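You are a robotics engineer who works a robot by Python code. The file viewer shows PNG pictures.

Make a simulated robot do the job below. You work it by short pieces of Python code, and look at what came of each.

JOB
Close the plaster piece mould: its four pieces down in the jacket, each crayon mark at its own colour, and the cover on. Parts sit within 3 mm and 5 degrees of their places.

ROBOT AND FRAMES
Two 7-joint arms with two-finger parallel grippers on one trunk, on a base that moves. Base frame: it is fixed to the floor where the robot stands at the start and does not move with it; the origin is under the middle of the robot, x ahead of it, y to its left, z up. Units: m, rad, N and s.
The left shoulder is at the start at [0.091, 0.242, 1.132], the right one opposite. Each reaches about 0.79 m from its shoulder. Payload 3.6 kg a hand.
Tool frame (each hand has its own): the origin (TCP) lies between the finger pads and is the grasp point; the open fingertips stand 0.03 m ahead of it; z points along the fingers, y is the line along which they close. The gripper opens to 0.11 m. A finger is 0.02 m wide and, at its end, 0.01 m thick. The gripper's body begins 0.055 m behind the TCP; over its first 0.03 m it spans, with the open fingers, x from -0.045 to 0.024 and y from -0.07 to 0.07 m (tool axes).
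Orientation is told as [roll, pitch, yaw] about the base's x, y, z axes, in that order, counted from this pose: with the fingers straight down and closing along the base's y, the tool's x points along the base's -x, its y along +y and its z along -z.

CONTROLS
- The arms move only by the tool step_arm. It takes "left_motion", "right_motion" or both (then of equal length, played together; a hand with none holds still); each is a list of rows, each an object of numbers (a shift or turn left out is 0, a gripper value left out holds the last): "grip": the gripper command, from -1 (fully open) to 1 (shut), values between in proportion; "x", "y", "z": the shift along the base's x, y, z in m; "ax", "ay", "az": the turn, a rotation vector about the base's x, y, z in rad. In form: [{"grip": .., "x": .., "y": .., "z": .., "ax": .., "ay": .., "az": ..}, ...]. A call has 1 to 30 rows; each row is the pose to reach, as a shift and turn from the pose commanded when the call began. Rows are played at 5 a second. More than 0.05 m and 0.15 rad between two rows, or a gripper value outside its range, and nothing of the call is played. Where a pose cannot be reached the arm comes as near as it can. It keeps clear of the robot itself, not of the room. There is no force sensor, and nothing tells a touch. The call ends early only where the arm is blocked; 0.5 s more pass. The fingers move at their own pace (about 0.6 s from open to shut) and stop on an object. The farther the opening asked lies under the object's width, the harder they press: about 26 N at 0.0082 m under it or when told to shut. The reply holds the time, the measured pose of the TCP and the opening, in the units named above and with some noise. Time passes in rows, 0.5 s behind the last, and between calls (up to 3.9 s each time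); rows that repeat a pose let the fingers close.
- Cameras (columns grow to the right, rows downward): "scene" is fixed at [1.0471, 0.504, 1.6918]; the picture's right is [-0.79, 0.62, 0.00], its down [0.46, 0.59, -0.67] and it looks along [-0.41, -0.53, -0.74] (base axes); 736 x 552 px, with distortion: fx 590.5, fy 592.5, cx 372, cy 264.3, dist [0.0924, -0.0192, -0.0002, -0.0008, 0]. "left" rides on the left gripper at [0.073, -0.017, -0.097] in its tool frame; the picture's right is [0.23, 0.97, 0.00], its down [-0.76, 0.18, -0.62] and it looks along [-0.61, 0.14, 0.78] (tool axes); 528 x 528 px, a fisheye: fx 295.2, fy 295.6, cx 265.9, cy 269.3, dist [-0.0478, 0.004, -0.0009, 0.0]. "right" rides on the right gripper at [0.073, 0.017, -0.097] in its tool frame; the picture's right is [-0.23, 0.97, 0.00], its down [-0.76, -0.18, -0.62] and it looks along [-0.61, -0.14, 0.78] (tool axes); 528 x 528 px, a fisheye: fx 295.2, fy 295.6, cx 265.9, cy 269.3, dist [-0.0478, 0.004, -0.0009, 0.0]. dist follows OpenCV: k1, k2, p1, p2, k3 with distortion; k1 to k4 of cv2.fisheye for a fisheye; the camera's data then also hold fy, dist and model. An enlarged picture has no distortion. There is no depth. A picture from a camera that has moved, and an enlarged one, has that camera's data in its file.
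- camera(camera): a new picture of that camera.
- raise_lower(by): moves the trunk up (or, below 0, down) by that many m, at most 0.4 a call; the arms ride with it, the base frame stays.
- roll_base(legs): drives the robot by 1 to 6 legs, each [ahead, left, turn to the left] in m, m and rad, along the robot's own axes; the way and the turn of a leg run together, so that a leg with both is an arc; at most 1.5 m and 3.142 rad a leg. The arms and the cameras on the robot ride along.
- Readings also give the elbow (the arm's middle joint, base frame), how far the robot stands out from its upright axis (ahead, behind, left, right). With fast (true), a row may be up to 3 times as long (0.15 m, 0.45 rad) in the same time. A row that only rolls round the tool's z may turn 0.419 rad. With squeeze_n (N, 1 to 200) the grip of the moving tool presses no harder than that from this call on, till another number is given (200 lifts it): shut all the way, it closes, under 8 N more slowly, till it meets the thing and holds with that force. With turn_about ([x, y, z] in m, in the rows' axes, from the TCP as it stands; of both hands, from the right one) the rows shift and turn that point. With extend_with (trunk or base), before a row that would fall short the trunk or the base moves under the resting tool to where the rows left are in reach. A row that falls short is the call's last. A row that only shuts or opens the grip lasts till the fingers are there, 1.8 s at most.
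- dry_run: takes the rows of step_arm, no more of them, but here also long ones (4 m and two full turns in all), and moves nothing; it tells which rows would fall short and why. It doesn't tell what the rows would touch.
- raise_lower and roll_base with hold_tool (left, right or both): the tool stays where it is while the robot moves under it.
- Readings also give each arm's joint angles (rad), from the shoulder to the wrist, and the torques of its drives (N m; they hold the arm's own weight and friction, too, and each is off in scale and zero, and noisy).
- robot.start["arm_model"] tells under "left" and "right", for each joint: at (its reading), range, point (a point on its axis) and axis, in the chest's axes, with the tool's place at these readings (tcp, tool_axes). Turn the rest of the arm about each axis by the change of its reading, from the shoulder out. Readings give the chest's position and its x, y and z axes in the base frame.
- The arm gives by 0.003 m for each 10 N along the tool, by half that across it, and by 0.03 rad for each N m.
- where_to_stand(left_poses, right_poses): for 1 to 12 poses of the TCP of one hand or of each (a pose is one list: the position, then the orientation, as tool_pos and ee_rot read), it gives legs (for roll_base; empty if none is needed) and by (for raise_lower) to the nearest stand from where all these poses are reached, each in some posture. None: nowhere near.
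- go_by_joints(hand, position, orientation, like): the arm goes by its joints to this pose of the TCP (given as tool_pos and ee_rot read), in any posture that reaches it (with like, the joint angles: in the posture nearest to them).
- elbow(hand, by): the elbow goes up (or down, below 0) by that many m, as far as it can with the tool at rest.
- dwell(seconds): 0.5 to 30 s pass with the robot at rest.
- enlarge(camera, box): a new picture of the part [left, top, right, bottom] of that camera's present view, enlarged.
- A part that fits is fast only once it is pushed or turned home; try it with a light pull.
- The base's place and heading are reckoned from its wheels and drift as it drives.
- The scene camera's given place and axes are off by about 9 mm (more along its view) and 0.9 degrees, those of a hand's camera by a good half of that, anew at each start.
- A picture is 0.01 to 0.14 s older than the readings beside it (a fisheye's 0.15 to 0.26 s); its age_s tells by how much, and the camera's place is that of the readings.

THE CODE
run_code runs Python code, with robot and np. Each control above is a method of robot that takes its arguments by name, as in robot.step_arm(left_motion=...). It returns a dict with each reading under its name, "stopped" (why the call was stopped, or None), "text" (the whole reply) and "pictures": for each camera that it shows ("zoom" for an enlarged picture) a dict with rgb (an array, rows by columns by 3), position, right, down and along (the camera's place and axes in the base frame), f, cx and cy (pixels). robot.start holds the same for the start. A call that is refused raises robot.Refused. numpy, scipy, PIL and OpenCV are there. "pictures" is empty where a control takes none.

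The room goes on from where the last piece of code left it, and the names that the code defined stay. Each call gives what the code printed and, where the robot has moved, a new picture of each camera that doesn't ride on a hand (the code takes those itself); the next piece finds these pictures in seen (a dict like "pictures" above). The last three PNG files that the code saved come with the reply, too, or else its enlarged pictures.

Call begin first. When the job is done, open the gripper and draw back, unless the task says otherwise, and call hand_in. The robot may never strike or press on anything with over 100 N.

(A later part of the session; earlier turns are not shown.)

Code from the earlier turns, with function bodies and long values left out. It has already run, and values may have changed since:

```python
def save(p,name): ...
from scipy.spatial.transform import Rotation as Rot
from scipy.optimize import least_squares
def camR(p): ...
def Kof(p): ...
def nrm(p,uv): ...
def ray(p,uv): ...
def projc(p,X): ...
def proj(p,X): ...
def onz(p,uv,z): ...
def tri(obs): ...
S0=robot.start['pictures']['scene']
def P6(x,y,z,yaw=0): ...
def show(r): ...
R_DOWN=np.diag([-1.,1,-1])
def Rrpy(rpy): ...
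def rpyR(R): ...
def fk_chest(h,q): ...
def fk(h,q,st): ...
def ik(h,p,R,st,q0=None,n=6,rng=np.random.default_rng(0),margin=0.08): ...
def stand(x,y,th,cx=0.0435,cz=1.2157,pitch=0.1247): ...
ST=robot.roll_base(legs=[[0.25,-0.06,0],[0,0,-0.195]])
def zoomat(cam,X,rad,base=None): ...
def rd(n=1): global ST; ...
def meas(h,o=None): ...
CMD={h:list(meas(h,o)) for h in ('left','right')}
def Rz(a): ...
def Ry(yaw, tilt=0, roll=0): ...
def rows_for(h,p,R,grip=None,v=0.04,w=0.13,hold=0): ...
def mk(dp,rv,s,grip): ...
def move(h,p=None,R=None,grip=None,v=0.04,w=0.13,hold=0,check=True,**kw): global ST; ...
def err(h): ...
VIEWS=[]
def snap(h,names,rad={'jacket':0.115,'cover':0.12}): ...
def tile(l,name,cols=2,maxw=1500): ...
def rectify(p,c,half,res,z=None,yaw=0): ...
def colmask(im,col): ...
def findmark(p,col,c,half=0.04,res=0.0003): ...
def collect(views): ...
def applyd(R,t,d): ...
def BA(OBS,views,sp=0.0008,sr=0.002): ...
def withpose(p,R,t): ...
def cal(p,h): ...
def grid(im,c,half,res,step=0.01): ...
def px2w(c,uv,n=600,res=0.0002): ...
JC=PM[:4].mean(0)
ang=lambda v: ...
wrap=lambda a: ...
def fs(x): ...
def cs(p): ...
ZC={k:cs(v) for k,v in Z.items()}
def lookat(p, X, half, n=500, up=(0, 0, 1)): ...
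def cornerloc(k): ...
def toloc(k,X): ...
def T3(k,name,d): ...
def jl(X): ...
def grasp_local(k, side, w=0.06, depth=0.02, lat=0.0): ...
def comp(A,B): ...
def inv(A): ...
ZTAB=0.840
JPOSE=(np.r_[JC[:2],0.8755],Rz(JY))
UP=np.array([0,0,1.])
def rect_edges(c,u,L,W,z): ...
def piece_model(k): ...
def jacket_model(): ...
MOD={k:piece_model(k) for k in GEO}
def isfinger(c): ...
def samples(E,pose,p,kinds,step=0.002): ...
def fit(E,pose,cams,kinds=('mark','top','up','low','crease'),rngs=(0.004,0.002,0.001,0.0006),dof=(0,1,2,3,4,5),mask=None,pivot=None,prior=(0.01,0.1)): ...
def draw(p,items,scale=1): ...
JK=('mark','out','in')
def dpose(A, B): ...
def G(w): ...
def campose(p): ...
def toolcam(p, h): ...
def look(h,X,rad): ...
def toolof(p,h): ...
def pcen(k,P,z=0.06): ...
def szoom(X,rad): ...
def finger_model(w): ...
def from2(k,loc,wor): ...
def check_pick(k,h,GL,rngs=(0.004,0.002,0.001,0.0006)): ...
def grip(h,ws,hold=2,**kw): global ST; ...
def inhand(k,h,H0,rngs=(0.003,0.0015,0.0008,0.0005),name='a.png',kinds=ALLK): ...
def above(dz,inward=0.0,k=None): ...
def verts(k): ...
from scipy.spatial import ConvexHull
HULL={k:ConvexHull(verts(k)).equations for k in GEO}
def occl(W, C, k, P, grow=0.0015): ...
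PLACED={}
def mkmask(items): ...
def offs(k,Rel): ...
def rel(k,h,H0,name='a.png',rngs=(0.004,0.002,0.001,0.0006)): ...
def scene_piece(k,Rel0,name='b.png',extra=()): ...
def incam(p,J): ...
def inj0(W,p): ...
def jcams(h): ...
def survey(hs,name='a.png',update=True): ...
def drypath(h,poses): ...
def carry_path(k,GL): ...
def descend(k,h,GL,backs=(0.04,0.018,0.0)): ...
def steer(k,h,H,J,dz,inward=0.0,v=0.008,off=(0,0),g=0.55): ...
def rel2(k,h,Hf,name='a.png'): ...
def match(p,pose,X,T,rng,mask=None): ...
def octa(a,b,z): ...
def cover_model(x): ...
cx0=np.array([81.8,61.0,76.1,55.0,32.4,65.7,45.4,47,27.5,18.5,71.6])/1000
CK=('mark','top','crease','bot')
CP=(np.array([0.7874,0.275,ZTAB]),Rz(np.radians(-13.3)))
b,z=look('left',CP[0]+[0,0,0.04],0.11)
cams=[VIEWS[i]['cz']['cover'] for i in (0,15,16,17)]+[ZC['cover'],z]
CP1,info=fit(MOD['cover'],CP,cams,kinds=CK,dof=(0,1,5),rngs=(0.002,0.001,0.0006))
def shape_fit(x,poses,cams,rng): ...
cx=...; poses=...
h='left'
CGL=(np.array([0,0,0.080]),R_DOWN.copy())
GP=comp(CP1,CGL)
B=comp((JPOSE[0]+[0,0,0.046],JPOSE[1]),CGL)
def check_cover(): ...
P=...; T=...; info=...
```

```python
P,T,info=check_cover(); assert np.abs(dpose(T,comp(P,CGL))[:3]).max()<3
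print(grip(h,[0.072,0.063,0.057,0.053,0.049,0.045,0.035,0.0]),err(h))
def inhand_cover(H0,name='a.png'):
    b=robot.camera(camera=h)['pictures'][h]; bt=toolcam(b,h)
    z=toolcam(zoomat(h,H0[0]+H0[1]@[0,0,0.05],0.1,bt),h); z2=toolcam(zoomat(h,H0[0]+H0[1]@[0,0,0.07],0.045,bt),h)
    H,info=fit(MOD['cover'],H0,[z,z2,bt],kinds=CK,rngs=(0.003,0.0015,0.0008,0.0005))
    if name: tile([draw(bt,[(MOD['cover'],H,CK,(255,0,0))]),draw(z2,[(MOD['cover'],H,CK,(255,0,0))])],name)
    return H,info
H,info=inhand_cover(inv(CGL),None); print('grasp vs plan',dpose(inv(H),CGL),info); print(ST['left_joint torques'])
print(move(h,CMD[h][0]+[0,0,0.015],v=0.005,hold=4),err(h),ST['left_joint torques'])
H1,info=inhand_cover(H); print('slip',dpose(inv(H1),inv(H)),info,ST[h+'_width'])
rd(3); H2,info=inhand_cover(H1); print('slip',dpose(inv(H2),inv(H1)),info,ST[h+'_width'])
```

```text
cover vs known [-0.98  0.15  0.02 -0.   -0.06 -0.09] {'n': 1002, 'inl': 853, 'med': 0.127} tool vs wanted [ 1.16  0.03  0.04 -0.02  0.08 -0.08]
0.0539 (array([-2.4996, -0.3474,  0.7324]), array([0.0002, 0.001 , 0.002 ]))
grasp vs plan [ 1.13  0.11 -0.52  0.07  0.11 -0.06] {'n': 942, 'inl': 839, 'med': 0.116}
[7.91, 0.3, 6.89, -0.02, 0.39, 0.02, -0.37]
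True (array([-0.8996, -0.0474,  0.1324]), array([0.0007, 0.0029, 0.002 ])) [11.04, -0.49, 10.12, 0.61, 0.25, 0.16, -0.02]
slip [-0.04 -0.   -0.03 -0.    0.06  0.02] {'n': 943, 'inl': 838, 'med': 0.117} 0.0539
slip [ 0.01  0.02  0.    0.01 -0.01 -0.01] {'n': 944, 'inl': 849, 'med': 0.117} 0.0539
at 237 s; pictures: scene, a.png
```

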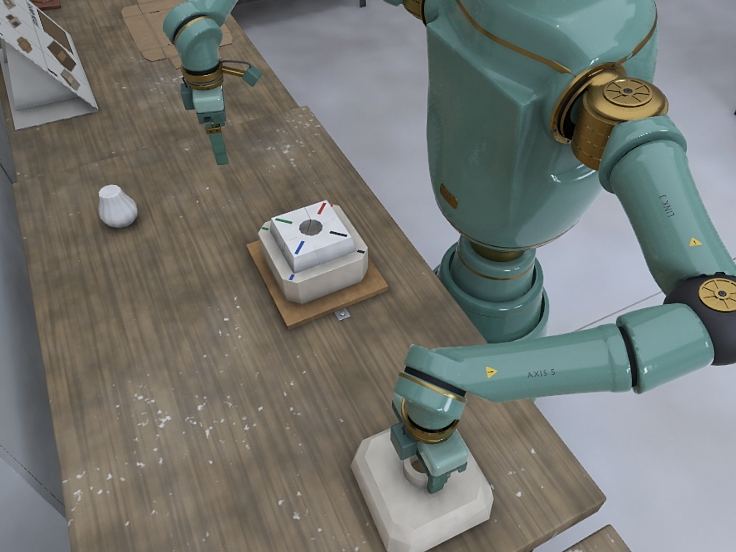

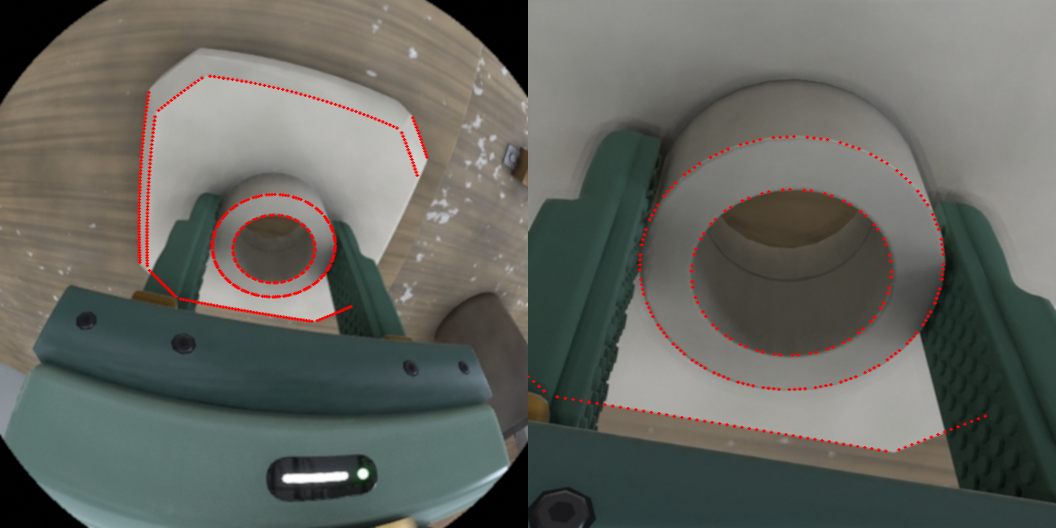

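```python
H=H2
JR=(JPOSE[0]+[0,0,0.046],JPOSE[1])
print(move(h,CMD[h][0]+[0,0,0.13],v=0.015))
pre_cams=jcams('right'); 
TP=comp((JR[0]+[0,0,0.06],JR[1]),inv(H))
print(move(h,TP[0],TP[1],v=0.018,hold=5),err(h),ST[h+'_joint angles'])
H3,info=inhand_cover(H,None); print('slip',dpose(inv(H3),inv(H)),info); H=H3
HULL['cover']=ConvexHull(np.array([x for e in MOD['cover'] if e[3]!='mark' for x in e[:2]])).equations
def cover_rel(name='a.png'):
    T=meas(h); C0=comp(T,H); print('by arm  ',dpose(C0,JR))
    pl=[(kk,comp(JPOSE,PP)) for kk,PP in PLACED.items()]+[('cover',C0)]
    sz=szoom(JC+[0,0,0.02],0.115)
    Js,ij=fit(MOD['jacket'],JPOSE,[sz],kinds=JK,dof=(0,1,5),rngs=(0.002,0.001,0.0006),mask=mkmask(pl)); print('scene J',dpose(Js,JPOSE),ij)
    b,zr=look('right',JC+[0,0,0.02],0.11)
    Jr,ij=fit(MOD['jacket'],JPOSE,[zr,b],kinds=JK,dof=(0,1,2,5),rngs=(0.003,0.001,0.0006),mask=mkmask(pl)); print('right J',dpose(Jr,JPOSE),ij)
    return C0,sz,zr,b,Js,Jr
C0,sz,zr,b,Js,Jr=cover_rel()
Cs,i1=fit(MOD['cover'],C0,[sz],kinds=CK); Cr,i2=fit(MOD['cover'],C0,[zr],kinds=CK)
up46=(np.array([0,0,0.046]),np.eye(3))
print('scene',dpose(Cs,comp(Js,up46)),i1); print('right',dpose(Cr,comp(Jr,up46)),i2)
tile([draw(sz,[(MOD['cover'],Cs,CK,(255,0,0))]),draw(zr,[(MOD['cover'],Cr,CK,(255,0,0)),(MOD['jacket'],Jr,JK,(255,0,255))]),b['rgb'],robot.camera(camera='left')['pictures']['left']['rgb']],'a.png')
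```

```text
True
right jacket [ 1.8   1.14 -4.77 -0.21 -0.34 -0.31] {'n': 594, 'inl': 563, 'med': 0.065}
True (array([-1.7012, -0.5933,  0.3556]), array([-0.0018,  0.0046, -0.0032])) [1.976, 0.166, -1.73, 1.667, 2.367, -1.726, 1.983]
slip [-0.04 -0.06  0.01 -0.02  0.05  0.05] {'n': 945, 'inl': 844, 'med': 0.106}
by arm   [-1.86 -1.11 60.36 -0.18  0.19 -0.14]
scene J [0.11 0.1  0.   0.   0.   0.07] {'n': 297, 'inl': 185, 'med': 0.16}
right J [ 0.34 -0.72 -1.42  0.    0.    0.01] {'n': 202, 'inl': 175, 'med': 0.121}
scene [-1.79 -1.11 59.8   0.16  0.39 -0.56] {'n': 497, 'inl': 456, 'med': 0.084}
right [-1.65 -0.98 63.81  1.94  0.29 -0.72] {'n': 47, 'inl': 46, 'med': 0.004}
at 245 s; pictures: scene, a.png
```

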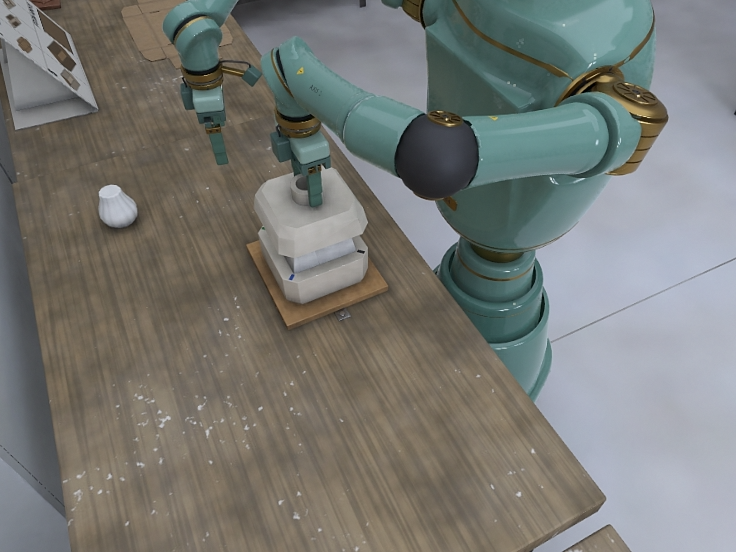

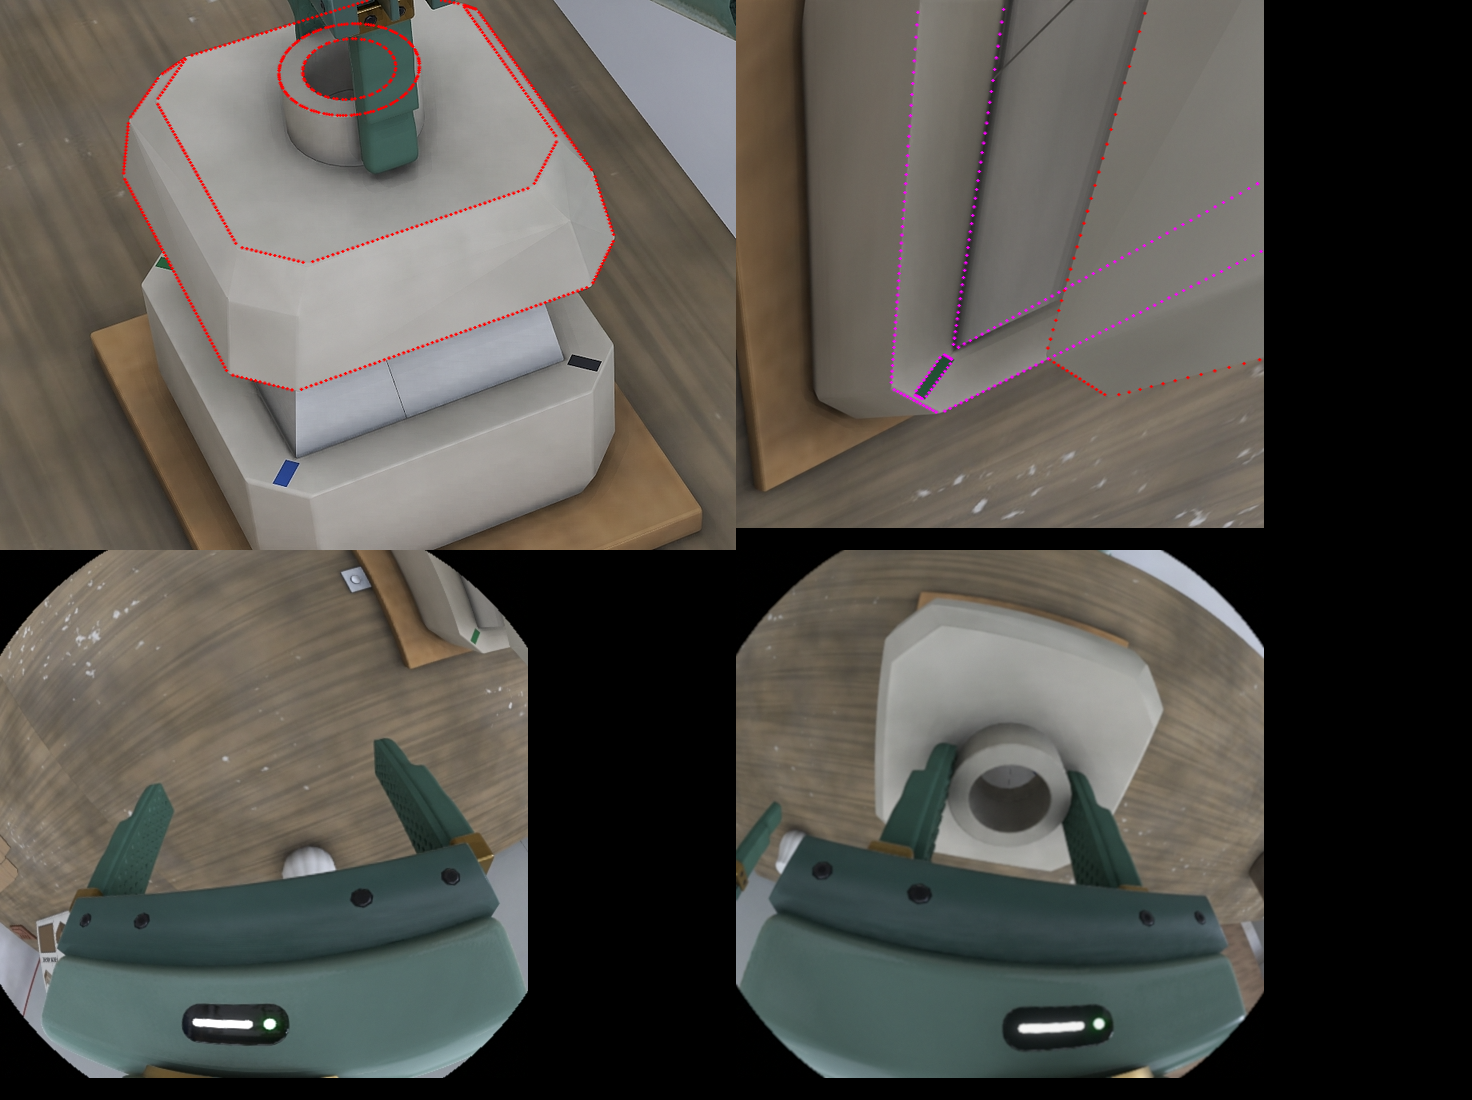

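```python
JsF=comp(JR,(np.array([0.00017,0.00072,0]),np.eye(3)))
def cover_now(name='a.png'):
    C0=comp(meas(h),H); sz=szoom(JC+[0,0,0.025],0.12)
    Cs,i1=fit(MOD['cover'],C0,[sz],kinds=('mark','top','crease'),rngs=(0.002,0.001,0.0006),prior=(0.001,0.005),pivot=np.array([0,0,0.03]))
    a=dpose(C0,JR); s=dpose(Cs,JsF); print('arm',a,'scene',s,i1,ST['left_joint torques'])
    tile([sz['rgb'],draw(sz,[(MOD['cover'],Cs,CK,(255,0,0))])],name)
    return 0.4*a+0.6*s
def cover_step(cur,dz,g=0.7,v=0.006):
    d=JR[1]@np.array([-g*cur[0]/1000,-g*cur[1]/1000,dz-cur[2]/1000]); dr=Rot.from_rotvec(JR[1]@np.radians(-0.6*cur[3:])).as_matrix()
    Cc=comp(tuple(CMD[h]),H); Cn=(Cc[0]+d,dr@Cc[1]); N_=comp(Cn,inv(H)); return move(h,N_[0],N_[1],v=v,hold=4)
cur=cover_now()
for dz in (0.038,0.018,0.006):
    assert cover_step(cur,dz); cur=cover_now()
    H3,info=inhand_cover(H,None); sl=dpose(inv(H3),inv(H)); print('   slip',sl)
    if abs(sl).max()>1.2: break
```

```text
arm [-1.86 -1.11 60.36 -0.18  0.19 -0.14] scene [-2.21 -2.8  58.95  0.08  0.49 -0.46] {'n': 379, 'inl': 347, 'med': 0.068} [13.51, 0.7, 9.83, -1.57, 0.27, 0.1, 0.02]
arm [-0.75  1.39 38.76 -0.12  0.36  0.21] scene [-1.03 -1.22 36.86  0.04  0.51  0.08] {'n': 354, 'inl': 314, 'med': 0.056} [13.74, 0.51, 9.74, -1.4, 0.35, 0.1, 0.06]
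   slip [ 0.02  0.04  0.02  0.01 -0.02 -0.01]
arm [ 0.69  2.11 17.77  0.17 -0.26  0.26] scene [ 0.42 -0.63 16.14  0.3  -0.11  0.09] {'n': 360, 'inl': 312, 'med': 0.059} [13.22, 0.08, 10.17, -0.98, 0.24, 0.06, 0.0]
   slip [ 0.02  0.02  0.01  0.01 -0.02 -0.  ]
arm [ 1.04  0.34  7.37  0.17 -0.26  0.26] scene [ 0.7  -0.79  6.37  0.3  -0.03  0.05] {'n': 362, 'inl': 329, 'med': 0.061} [13.59, 0.19, 10.41, -1.11, 0.35, 0.14, 0.05]
   slip [ 0.03  0.03 -0.02  0.02 -0.   -0.03]
at 250 s; pictures: scene, a.png
```

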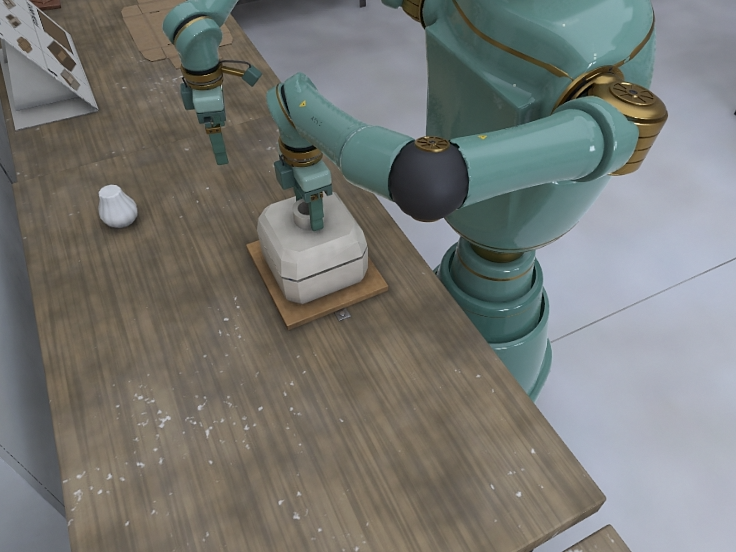

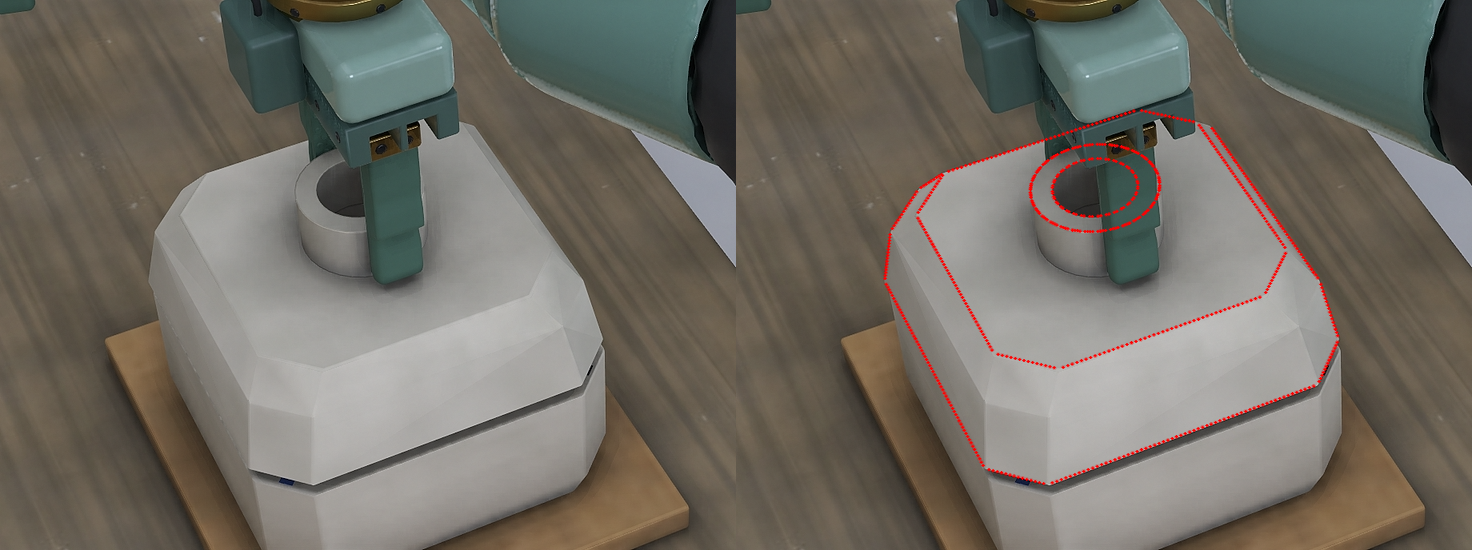

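```python
for dz in (0.0022,-0.0015):
    assert cover_step(cur,dz,g=0.6,v=0.003); cur=cover_now()
    H3,info=inhand_cover(H,None); sl=dpose(inv(H3),inv(H)); print('   slip',sl,err(h))
    if abs(sl).max()>1.2: break
```

```text
arm [ 1.95 -0.14  3.17 -0.41 -0.09 -0.19] scene [-0.03 -1.51  1.93 -0.12  0.23 -0.42] {'n': 356, 'inl': 321, 'med': 0.071} [13.86, -0.03, 10.23, -0.85, 0.28, 0.09, 0.06]
   slip [ 0.01  0.01 -0.01  0.    0.   -0.01] (array([ 0.7729, -1.6729, -0.3396]), array([-0.001 ,  0.005 , -0.0033]))
arm [-0.52  1.01  1.07 -0.29  0.08  0.21] scene [-1.19 -0.97 -0.67 -0.15  0.2  -0.02] {'n': 359, 'inl': 316, 'med': 0.062} [13.23, 0.34, 9.37, -0.8, 0.27, -0.02, 0.05]
   slip [ 0.01 -0.01 -0.02  0.    0.04 -0.03] (array([-0.7659, -0.7449,  1.4872]), array([-0.0007,  0.0091,  0.0003]))
at 253 s; pictures: scene, a.png
```

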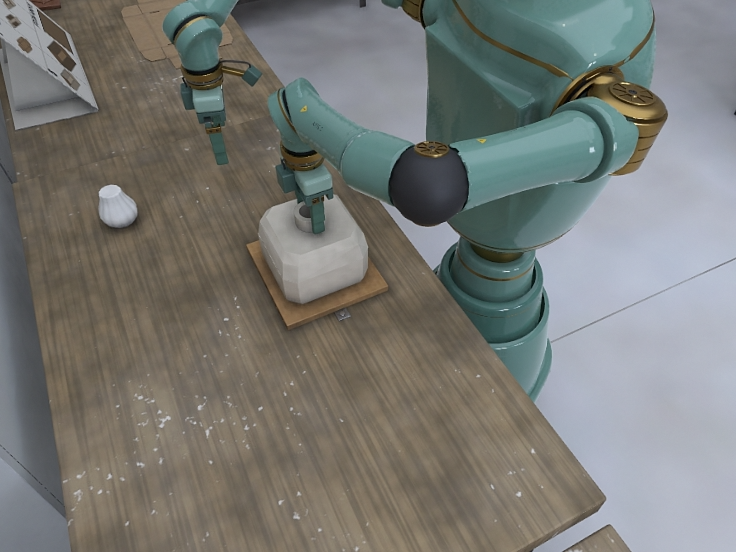

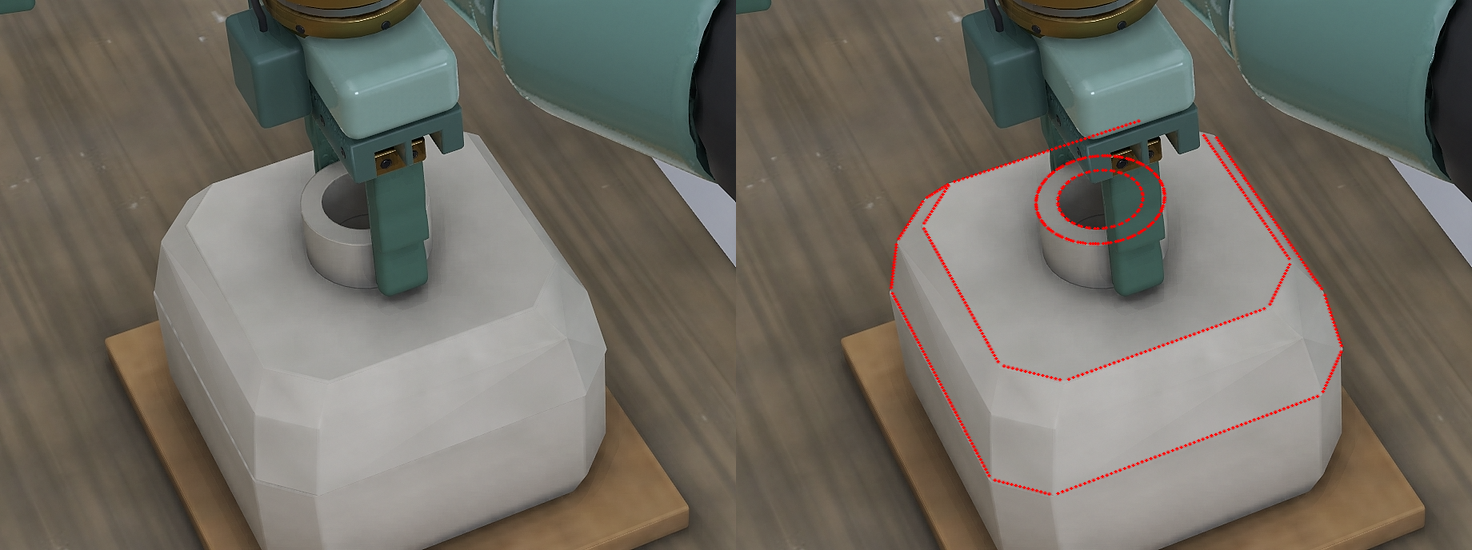

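```python
print(move(h,CMD[h][0]+JR[1]@[0.0006,0,-0.002],v=0.002,hold=3),err(h)); cur=cover_now()
print(move(h,CMD[h][0]+[0,0,0.0015],v=0.002,hold=1))
print(grip(h,[0.047,0.052,0.057,0.065,0.08]))
print(move(h,CMD[h][0]+[0,0,0.06],v=0.012))
print(move(h,[0.72,-0.16,1.13],grip=-1,hold=4))
b,z=look(h,JC+[0,0,0.04],0.11)
Cl,info=fit(MOD['cover'],JR,[z,b],kinds=('mark','top','crease')); print('left cam',dpose(Cl,JR),info)
sz=szoom(JC+[0,0,0.01],0.115); Cs,i1=fit(MOD['cover'],JsF,[sz],kinds=('mark','top','crease'),dof=(0,1,3,4,5),rngs=(0.002,0.001,0.0006)); print('scene',dpose(Cs,JsF),i1)
b2,z2=look(h,JC+[0,0,0.06],0.035)
save(sz,'a.png'); tile([z['rgb'],z2['rgb']],'b.png')
```

```text
True (array([-1.6544, -1.4275,  2.2872]), array([0.0034, 0.0042, 0.0003]))
arm [-0.34  0.57 -0.13 -0.01 -0.15  0.21] scene [-0.65 -0.57 -1.15  0.24  0.13  0.07] {'n': 364, 'inl': 331, 'med': 0.064} [11.65, 0.32, 7.72, -0.37, -0.25, 0.09, 0.07]
True
0.0796
True
True
left cam [ 0.54  1.02 -0.03 -0.22 -0.01  0.11] {'n': 1230, 'inl': 940, 'med': 0.16}
scene [-0.23  0.94  0.   -0.    0.02  0.01] {'n': 503, 'inl': 388, 'med': 0.129}
at 259 s; pictures: scene, a.png, b.png
```

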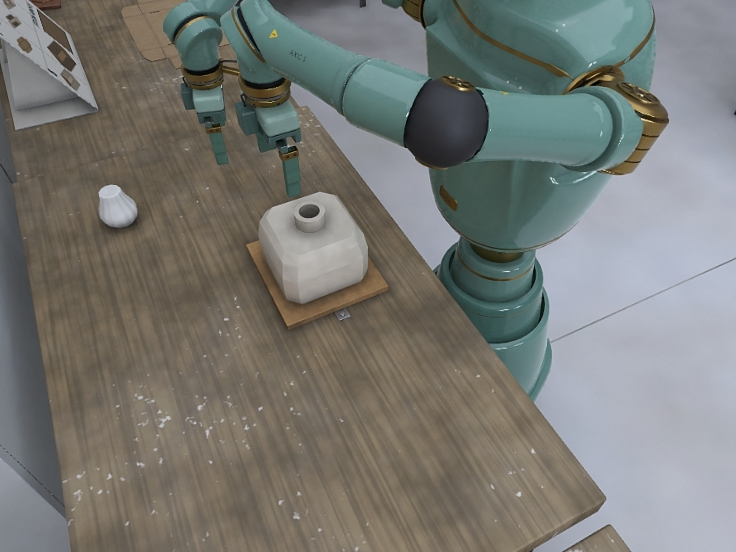

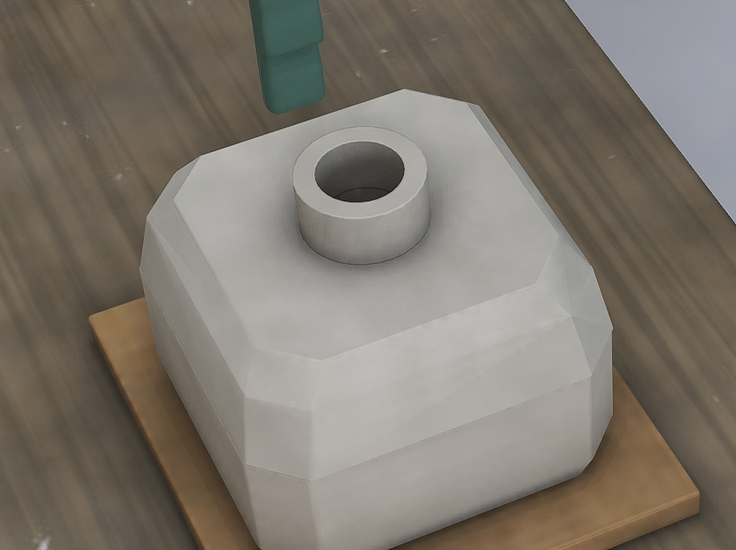

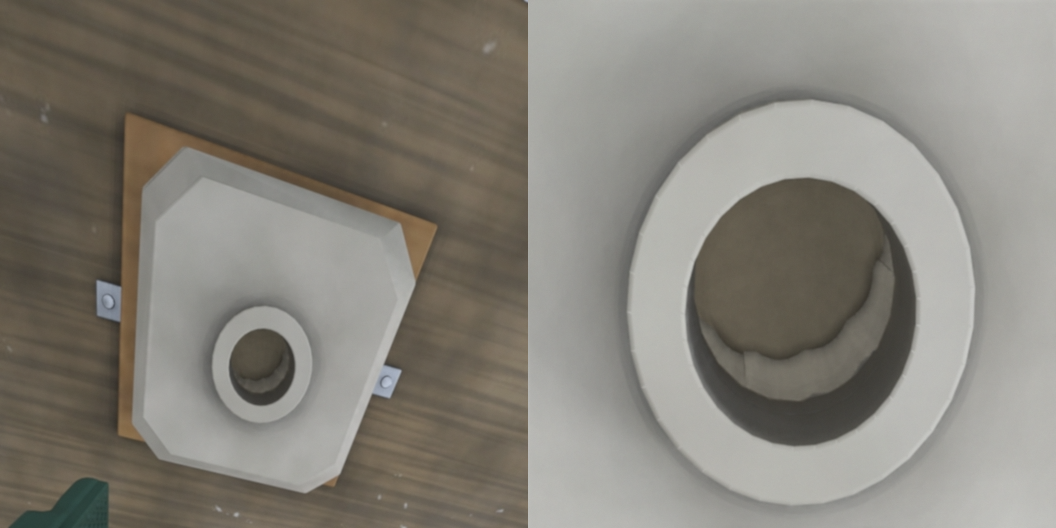

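```python
print(move('left',[0.62,0.15,1.15],Ry(-0.4),grip=-1))
print(move('right',[0.60,-0.38,1.07],Ry(-0.25),grip=-1,hold=4))
b,z=look('right',JC+[0,0,0.0],0.11)
v=lookat(z,JC+[0,0,0.0],0.13,n=700)
Cr,info=fit(MOD['cover'],JR,[z],kinds=('mark','top','crease')); print('right cam',dpose(Cr,JR),info)
save(v,'a.png')
print(move('right',[0.58,-0.38,1.15],grip=-1)); rd(2)
s=robot.camera(camera='scene')['pictures']['scene']
tile([S0['rgb'],s['rgb']],'b.png'); show(ST)
```

```text
STOP/DEV None [-0.0037 -0.0028 -0.0045] [-0.0078  0.0022 -0.002 ] time_s: 261.6
left_tool_pos: [0.6163, 0.1472, 1.1455]
left_ee_rot: [-0.008, -0.001, -0.402]
left_width: 0.1099
left_joint angles: [2.32, 1.215, -1.7, 2.361, 2.786, -2.14, 1.705]
left_joint torques: [6.37, -4.34, 5.51, -1.83, 0.16, 0.06, 0.02]
left_elbow: [0.5321, 0.4198, 1.2752]
right_tool_pos: [0.6996, -0.4201, 1.021]
right_ee_rot: [0.001, 0.004, -0.452]
right_width: 0.1098
right_joint angles: [1
False
True
right cam [-0.98  0.66  1.1  -0.08  0.23 -0.01] {'n': 425, 'inl': 365, 'med': 0.088}
True
stopped None | time_s 265.2 | left_tool_pos [0.6161, 0.1469, 1.1453] | left_ee_rot [0.0, 0.001, -0.4] | left_width 0.1099 | right_tool_pos [0.5772, -0.3797, 1.1506] | right_ee_rot [-0.003, -0.002, -0.254] | right_width 0.1098 | robot x, y, heading [0.2539, -0.06, -0.188] | chest position [0.3018, -0.0701, 1.2028] |
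at 265 s; pictures: scene, a.png, b.png
```

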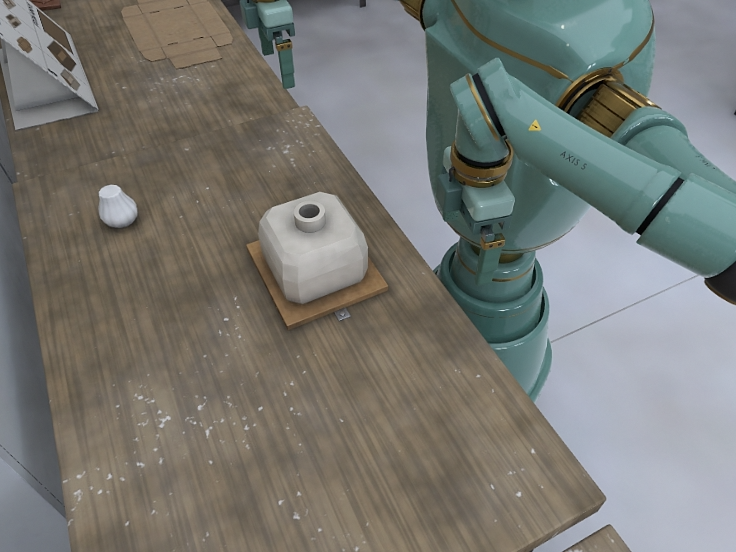

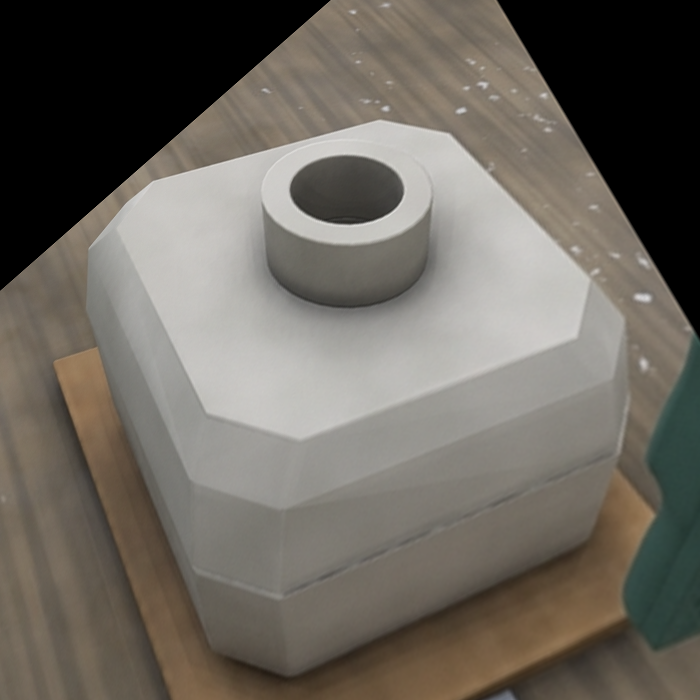

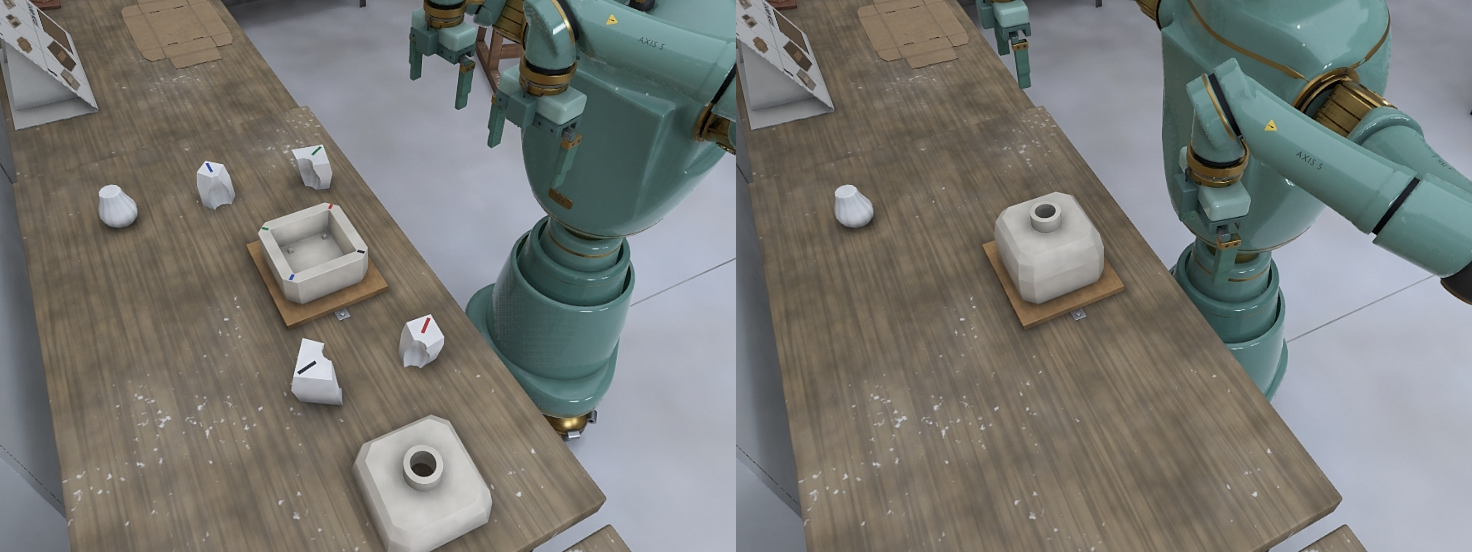

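Request:
hand_in()

```text
Handed in.
```

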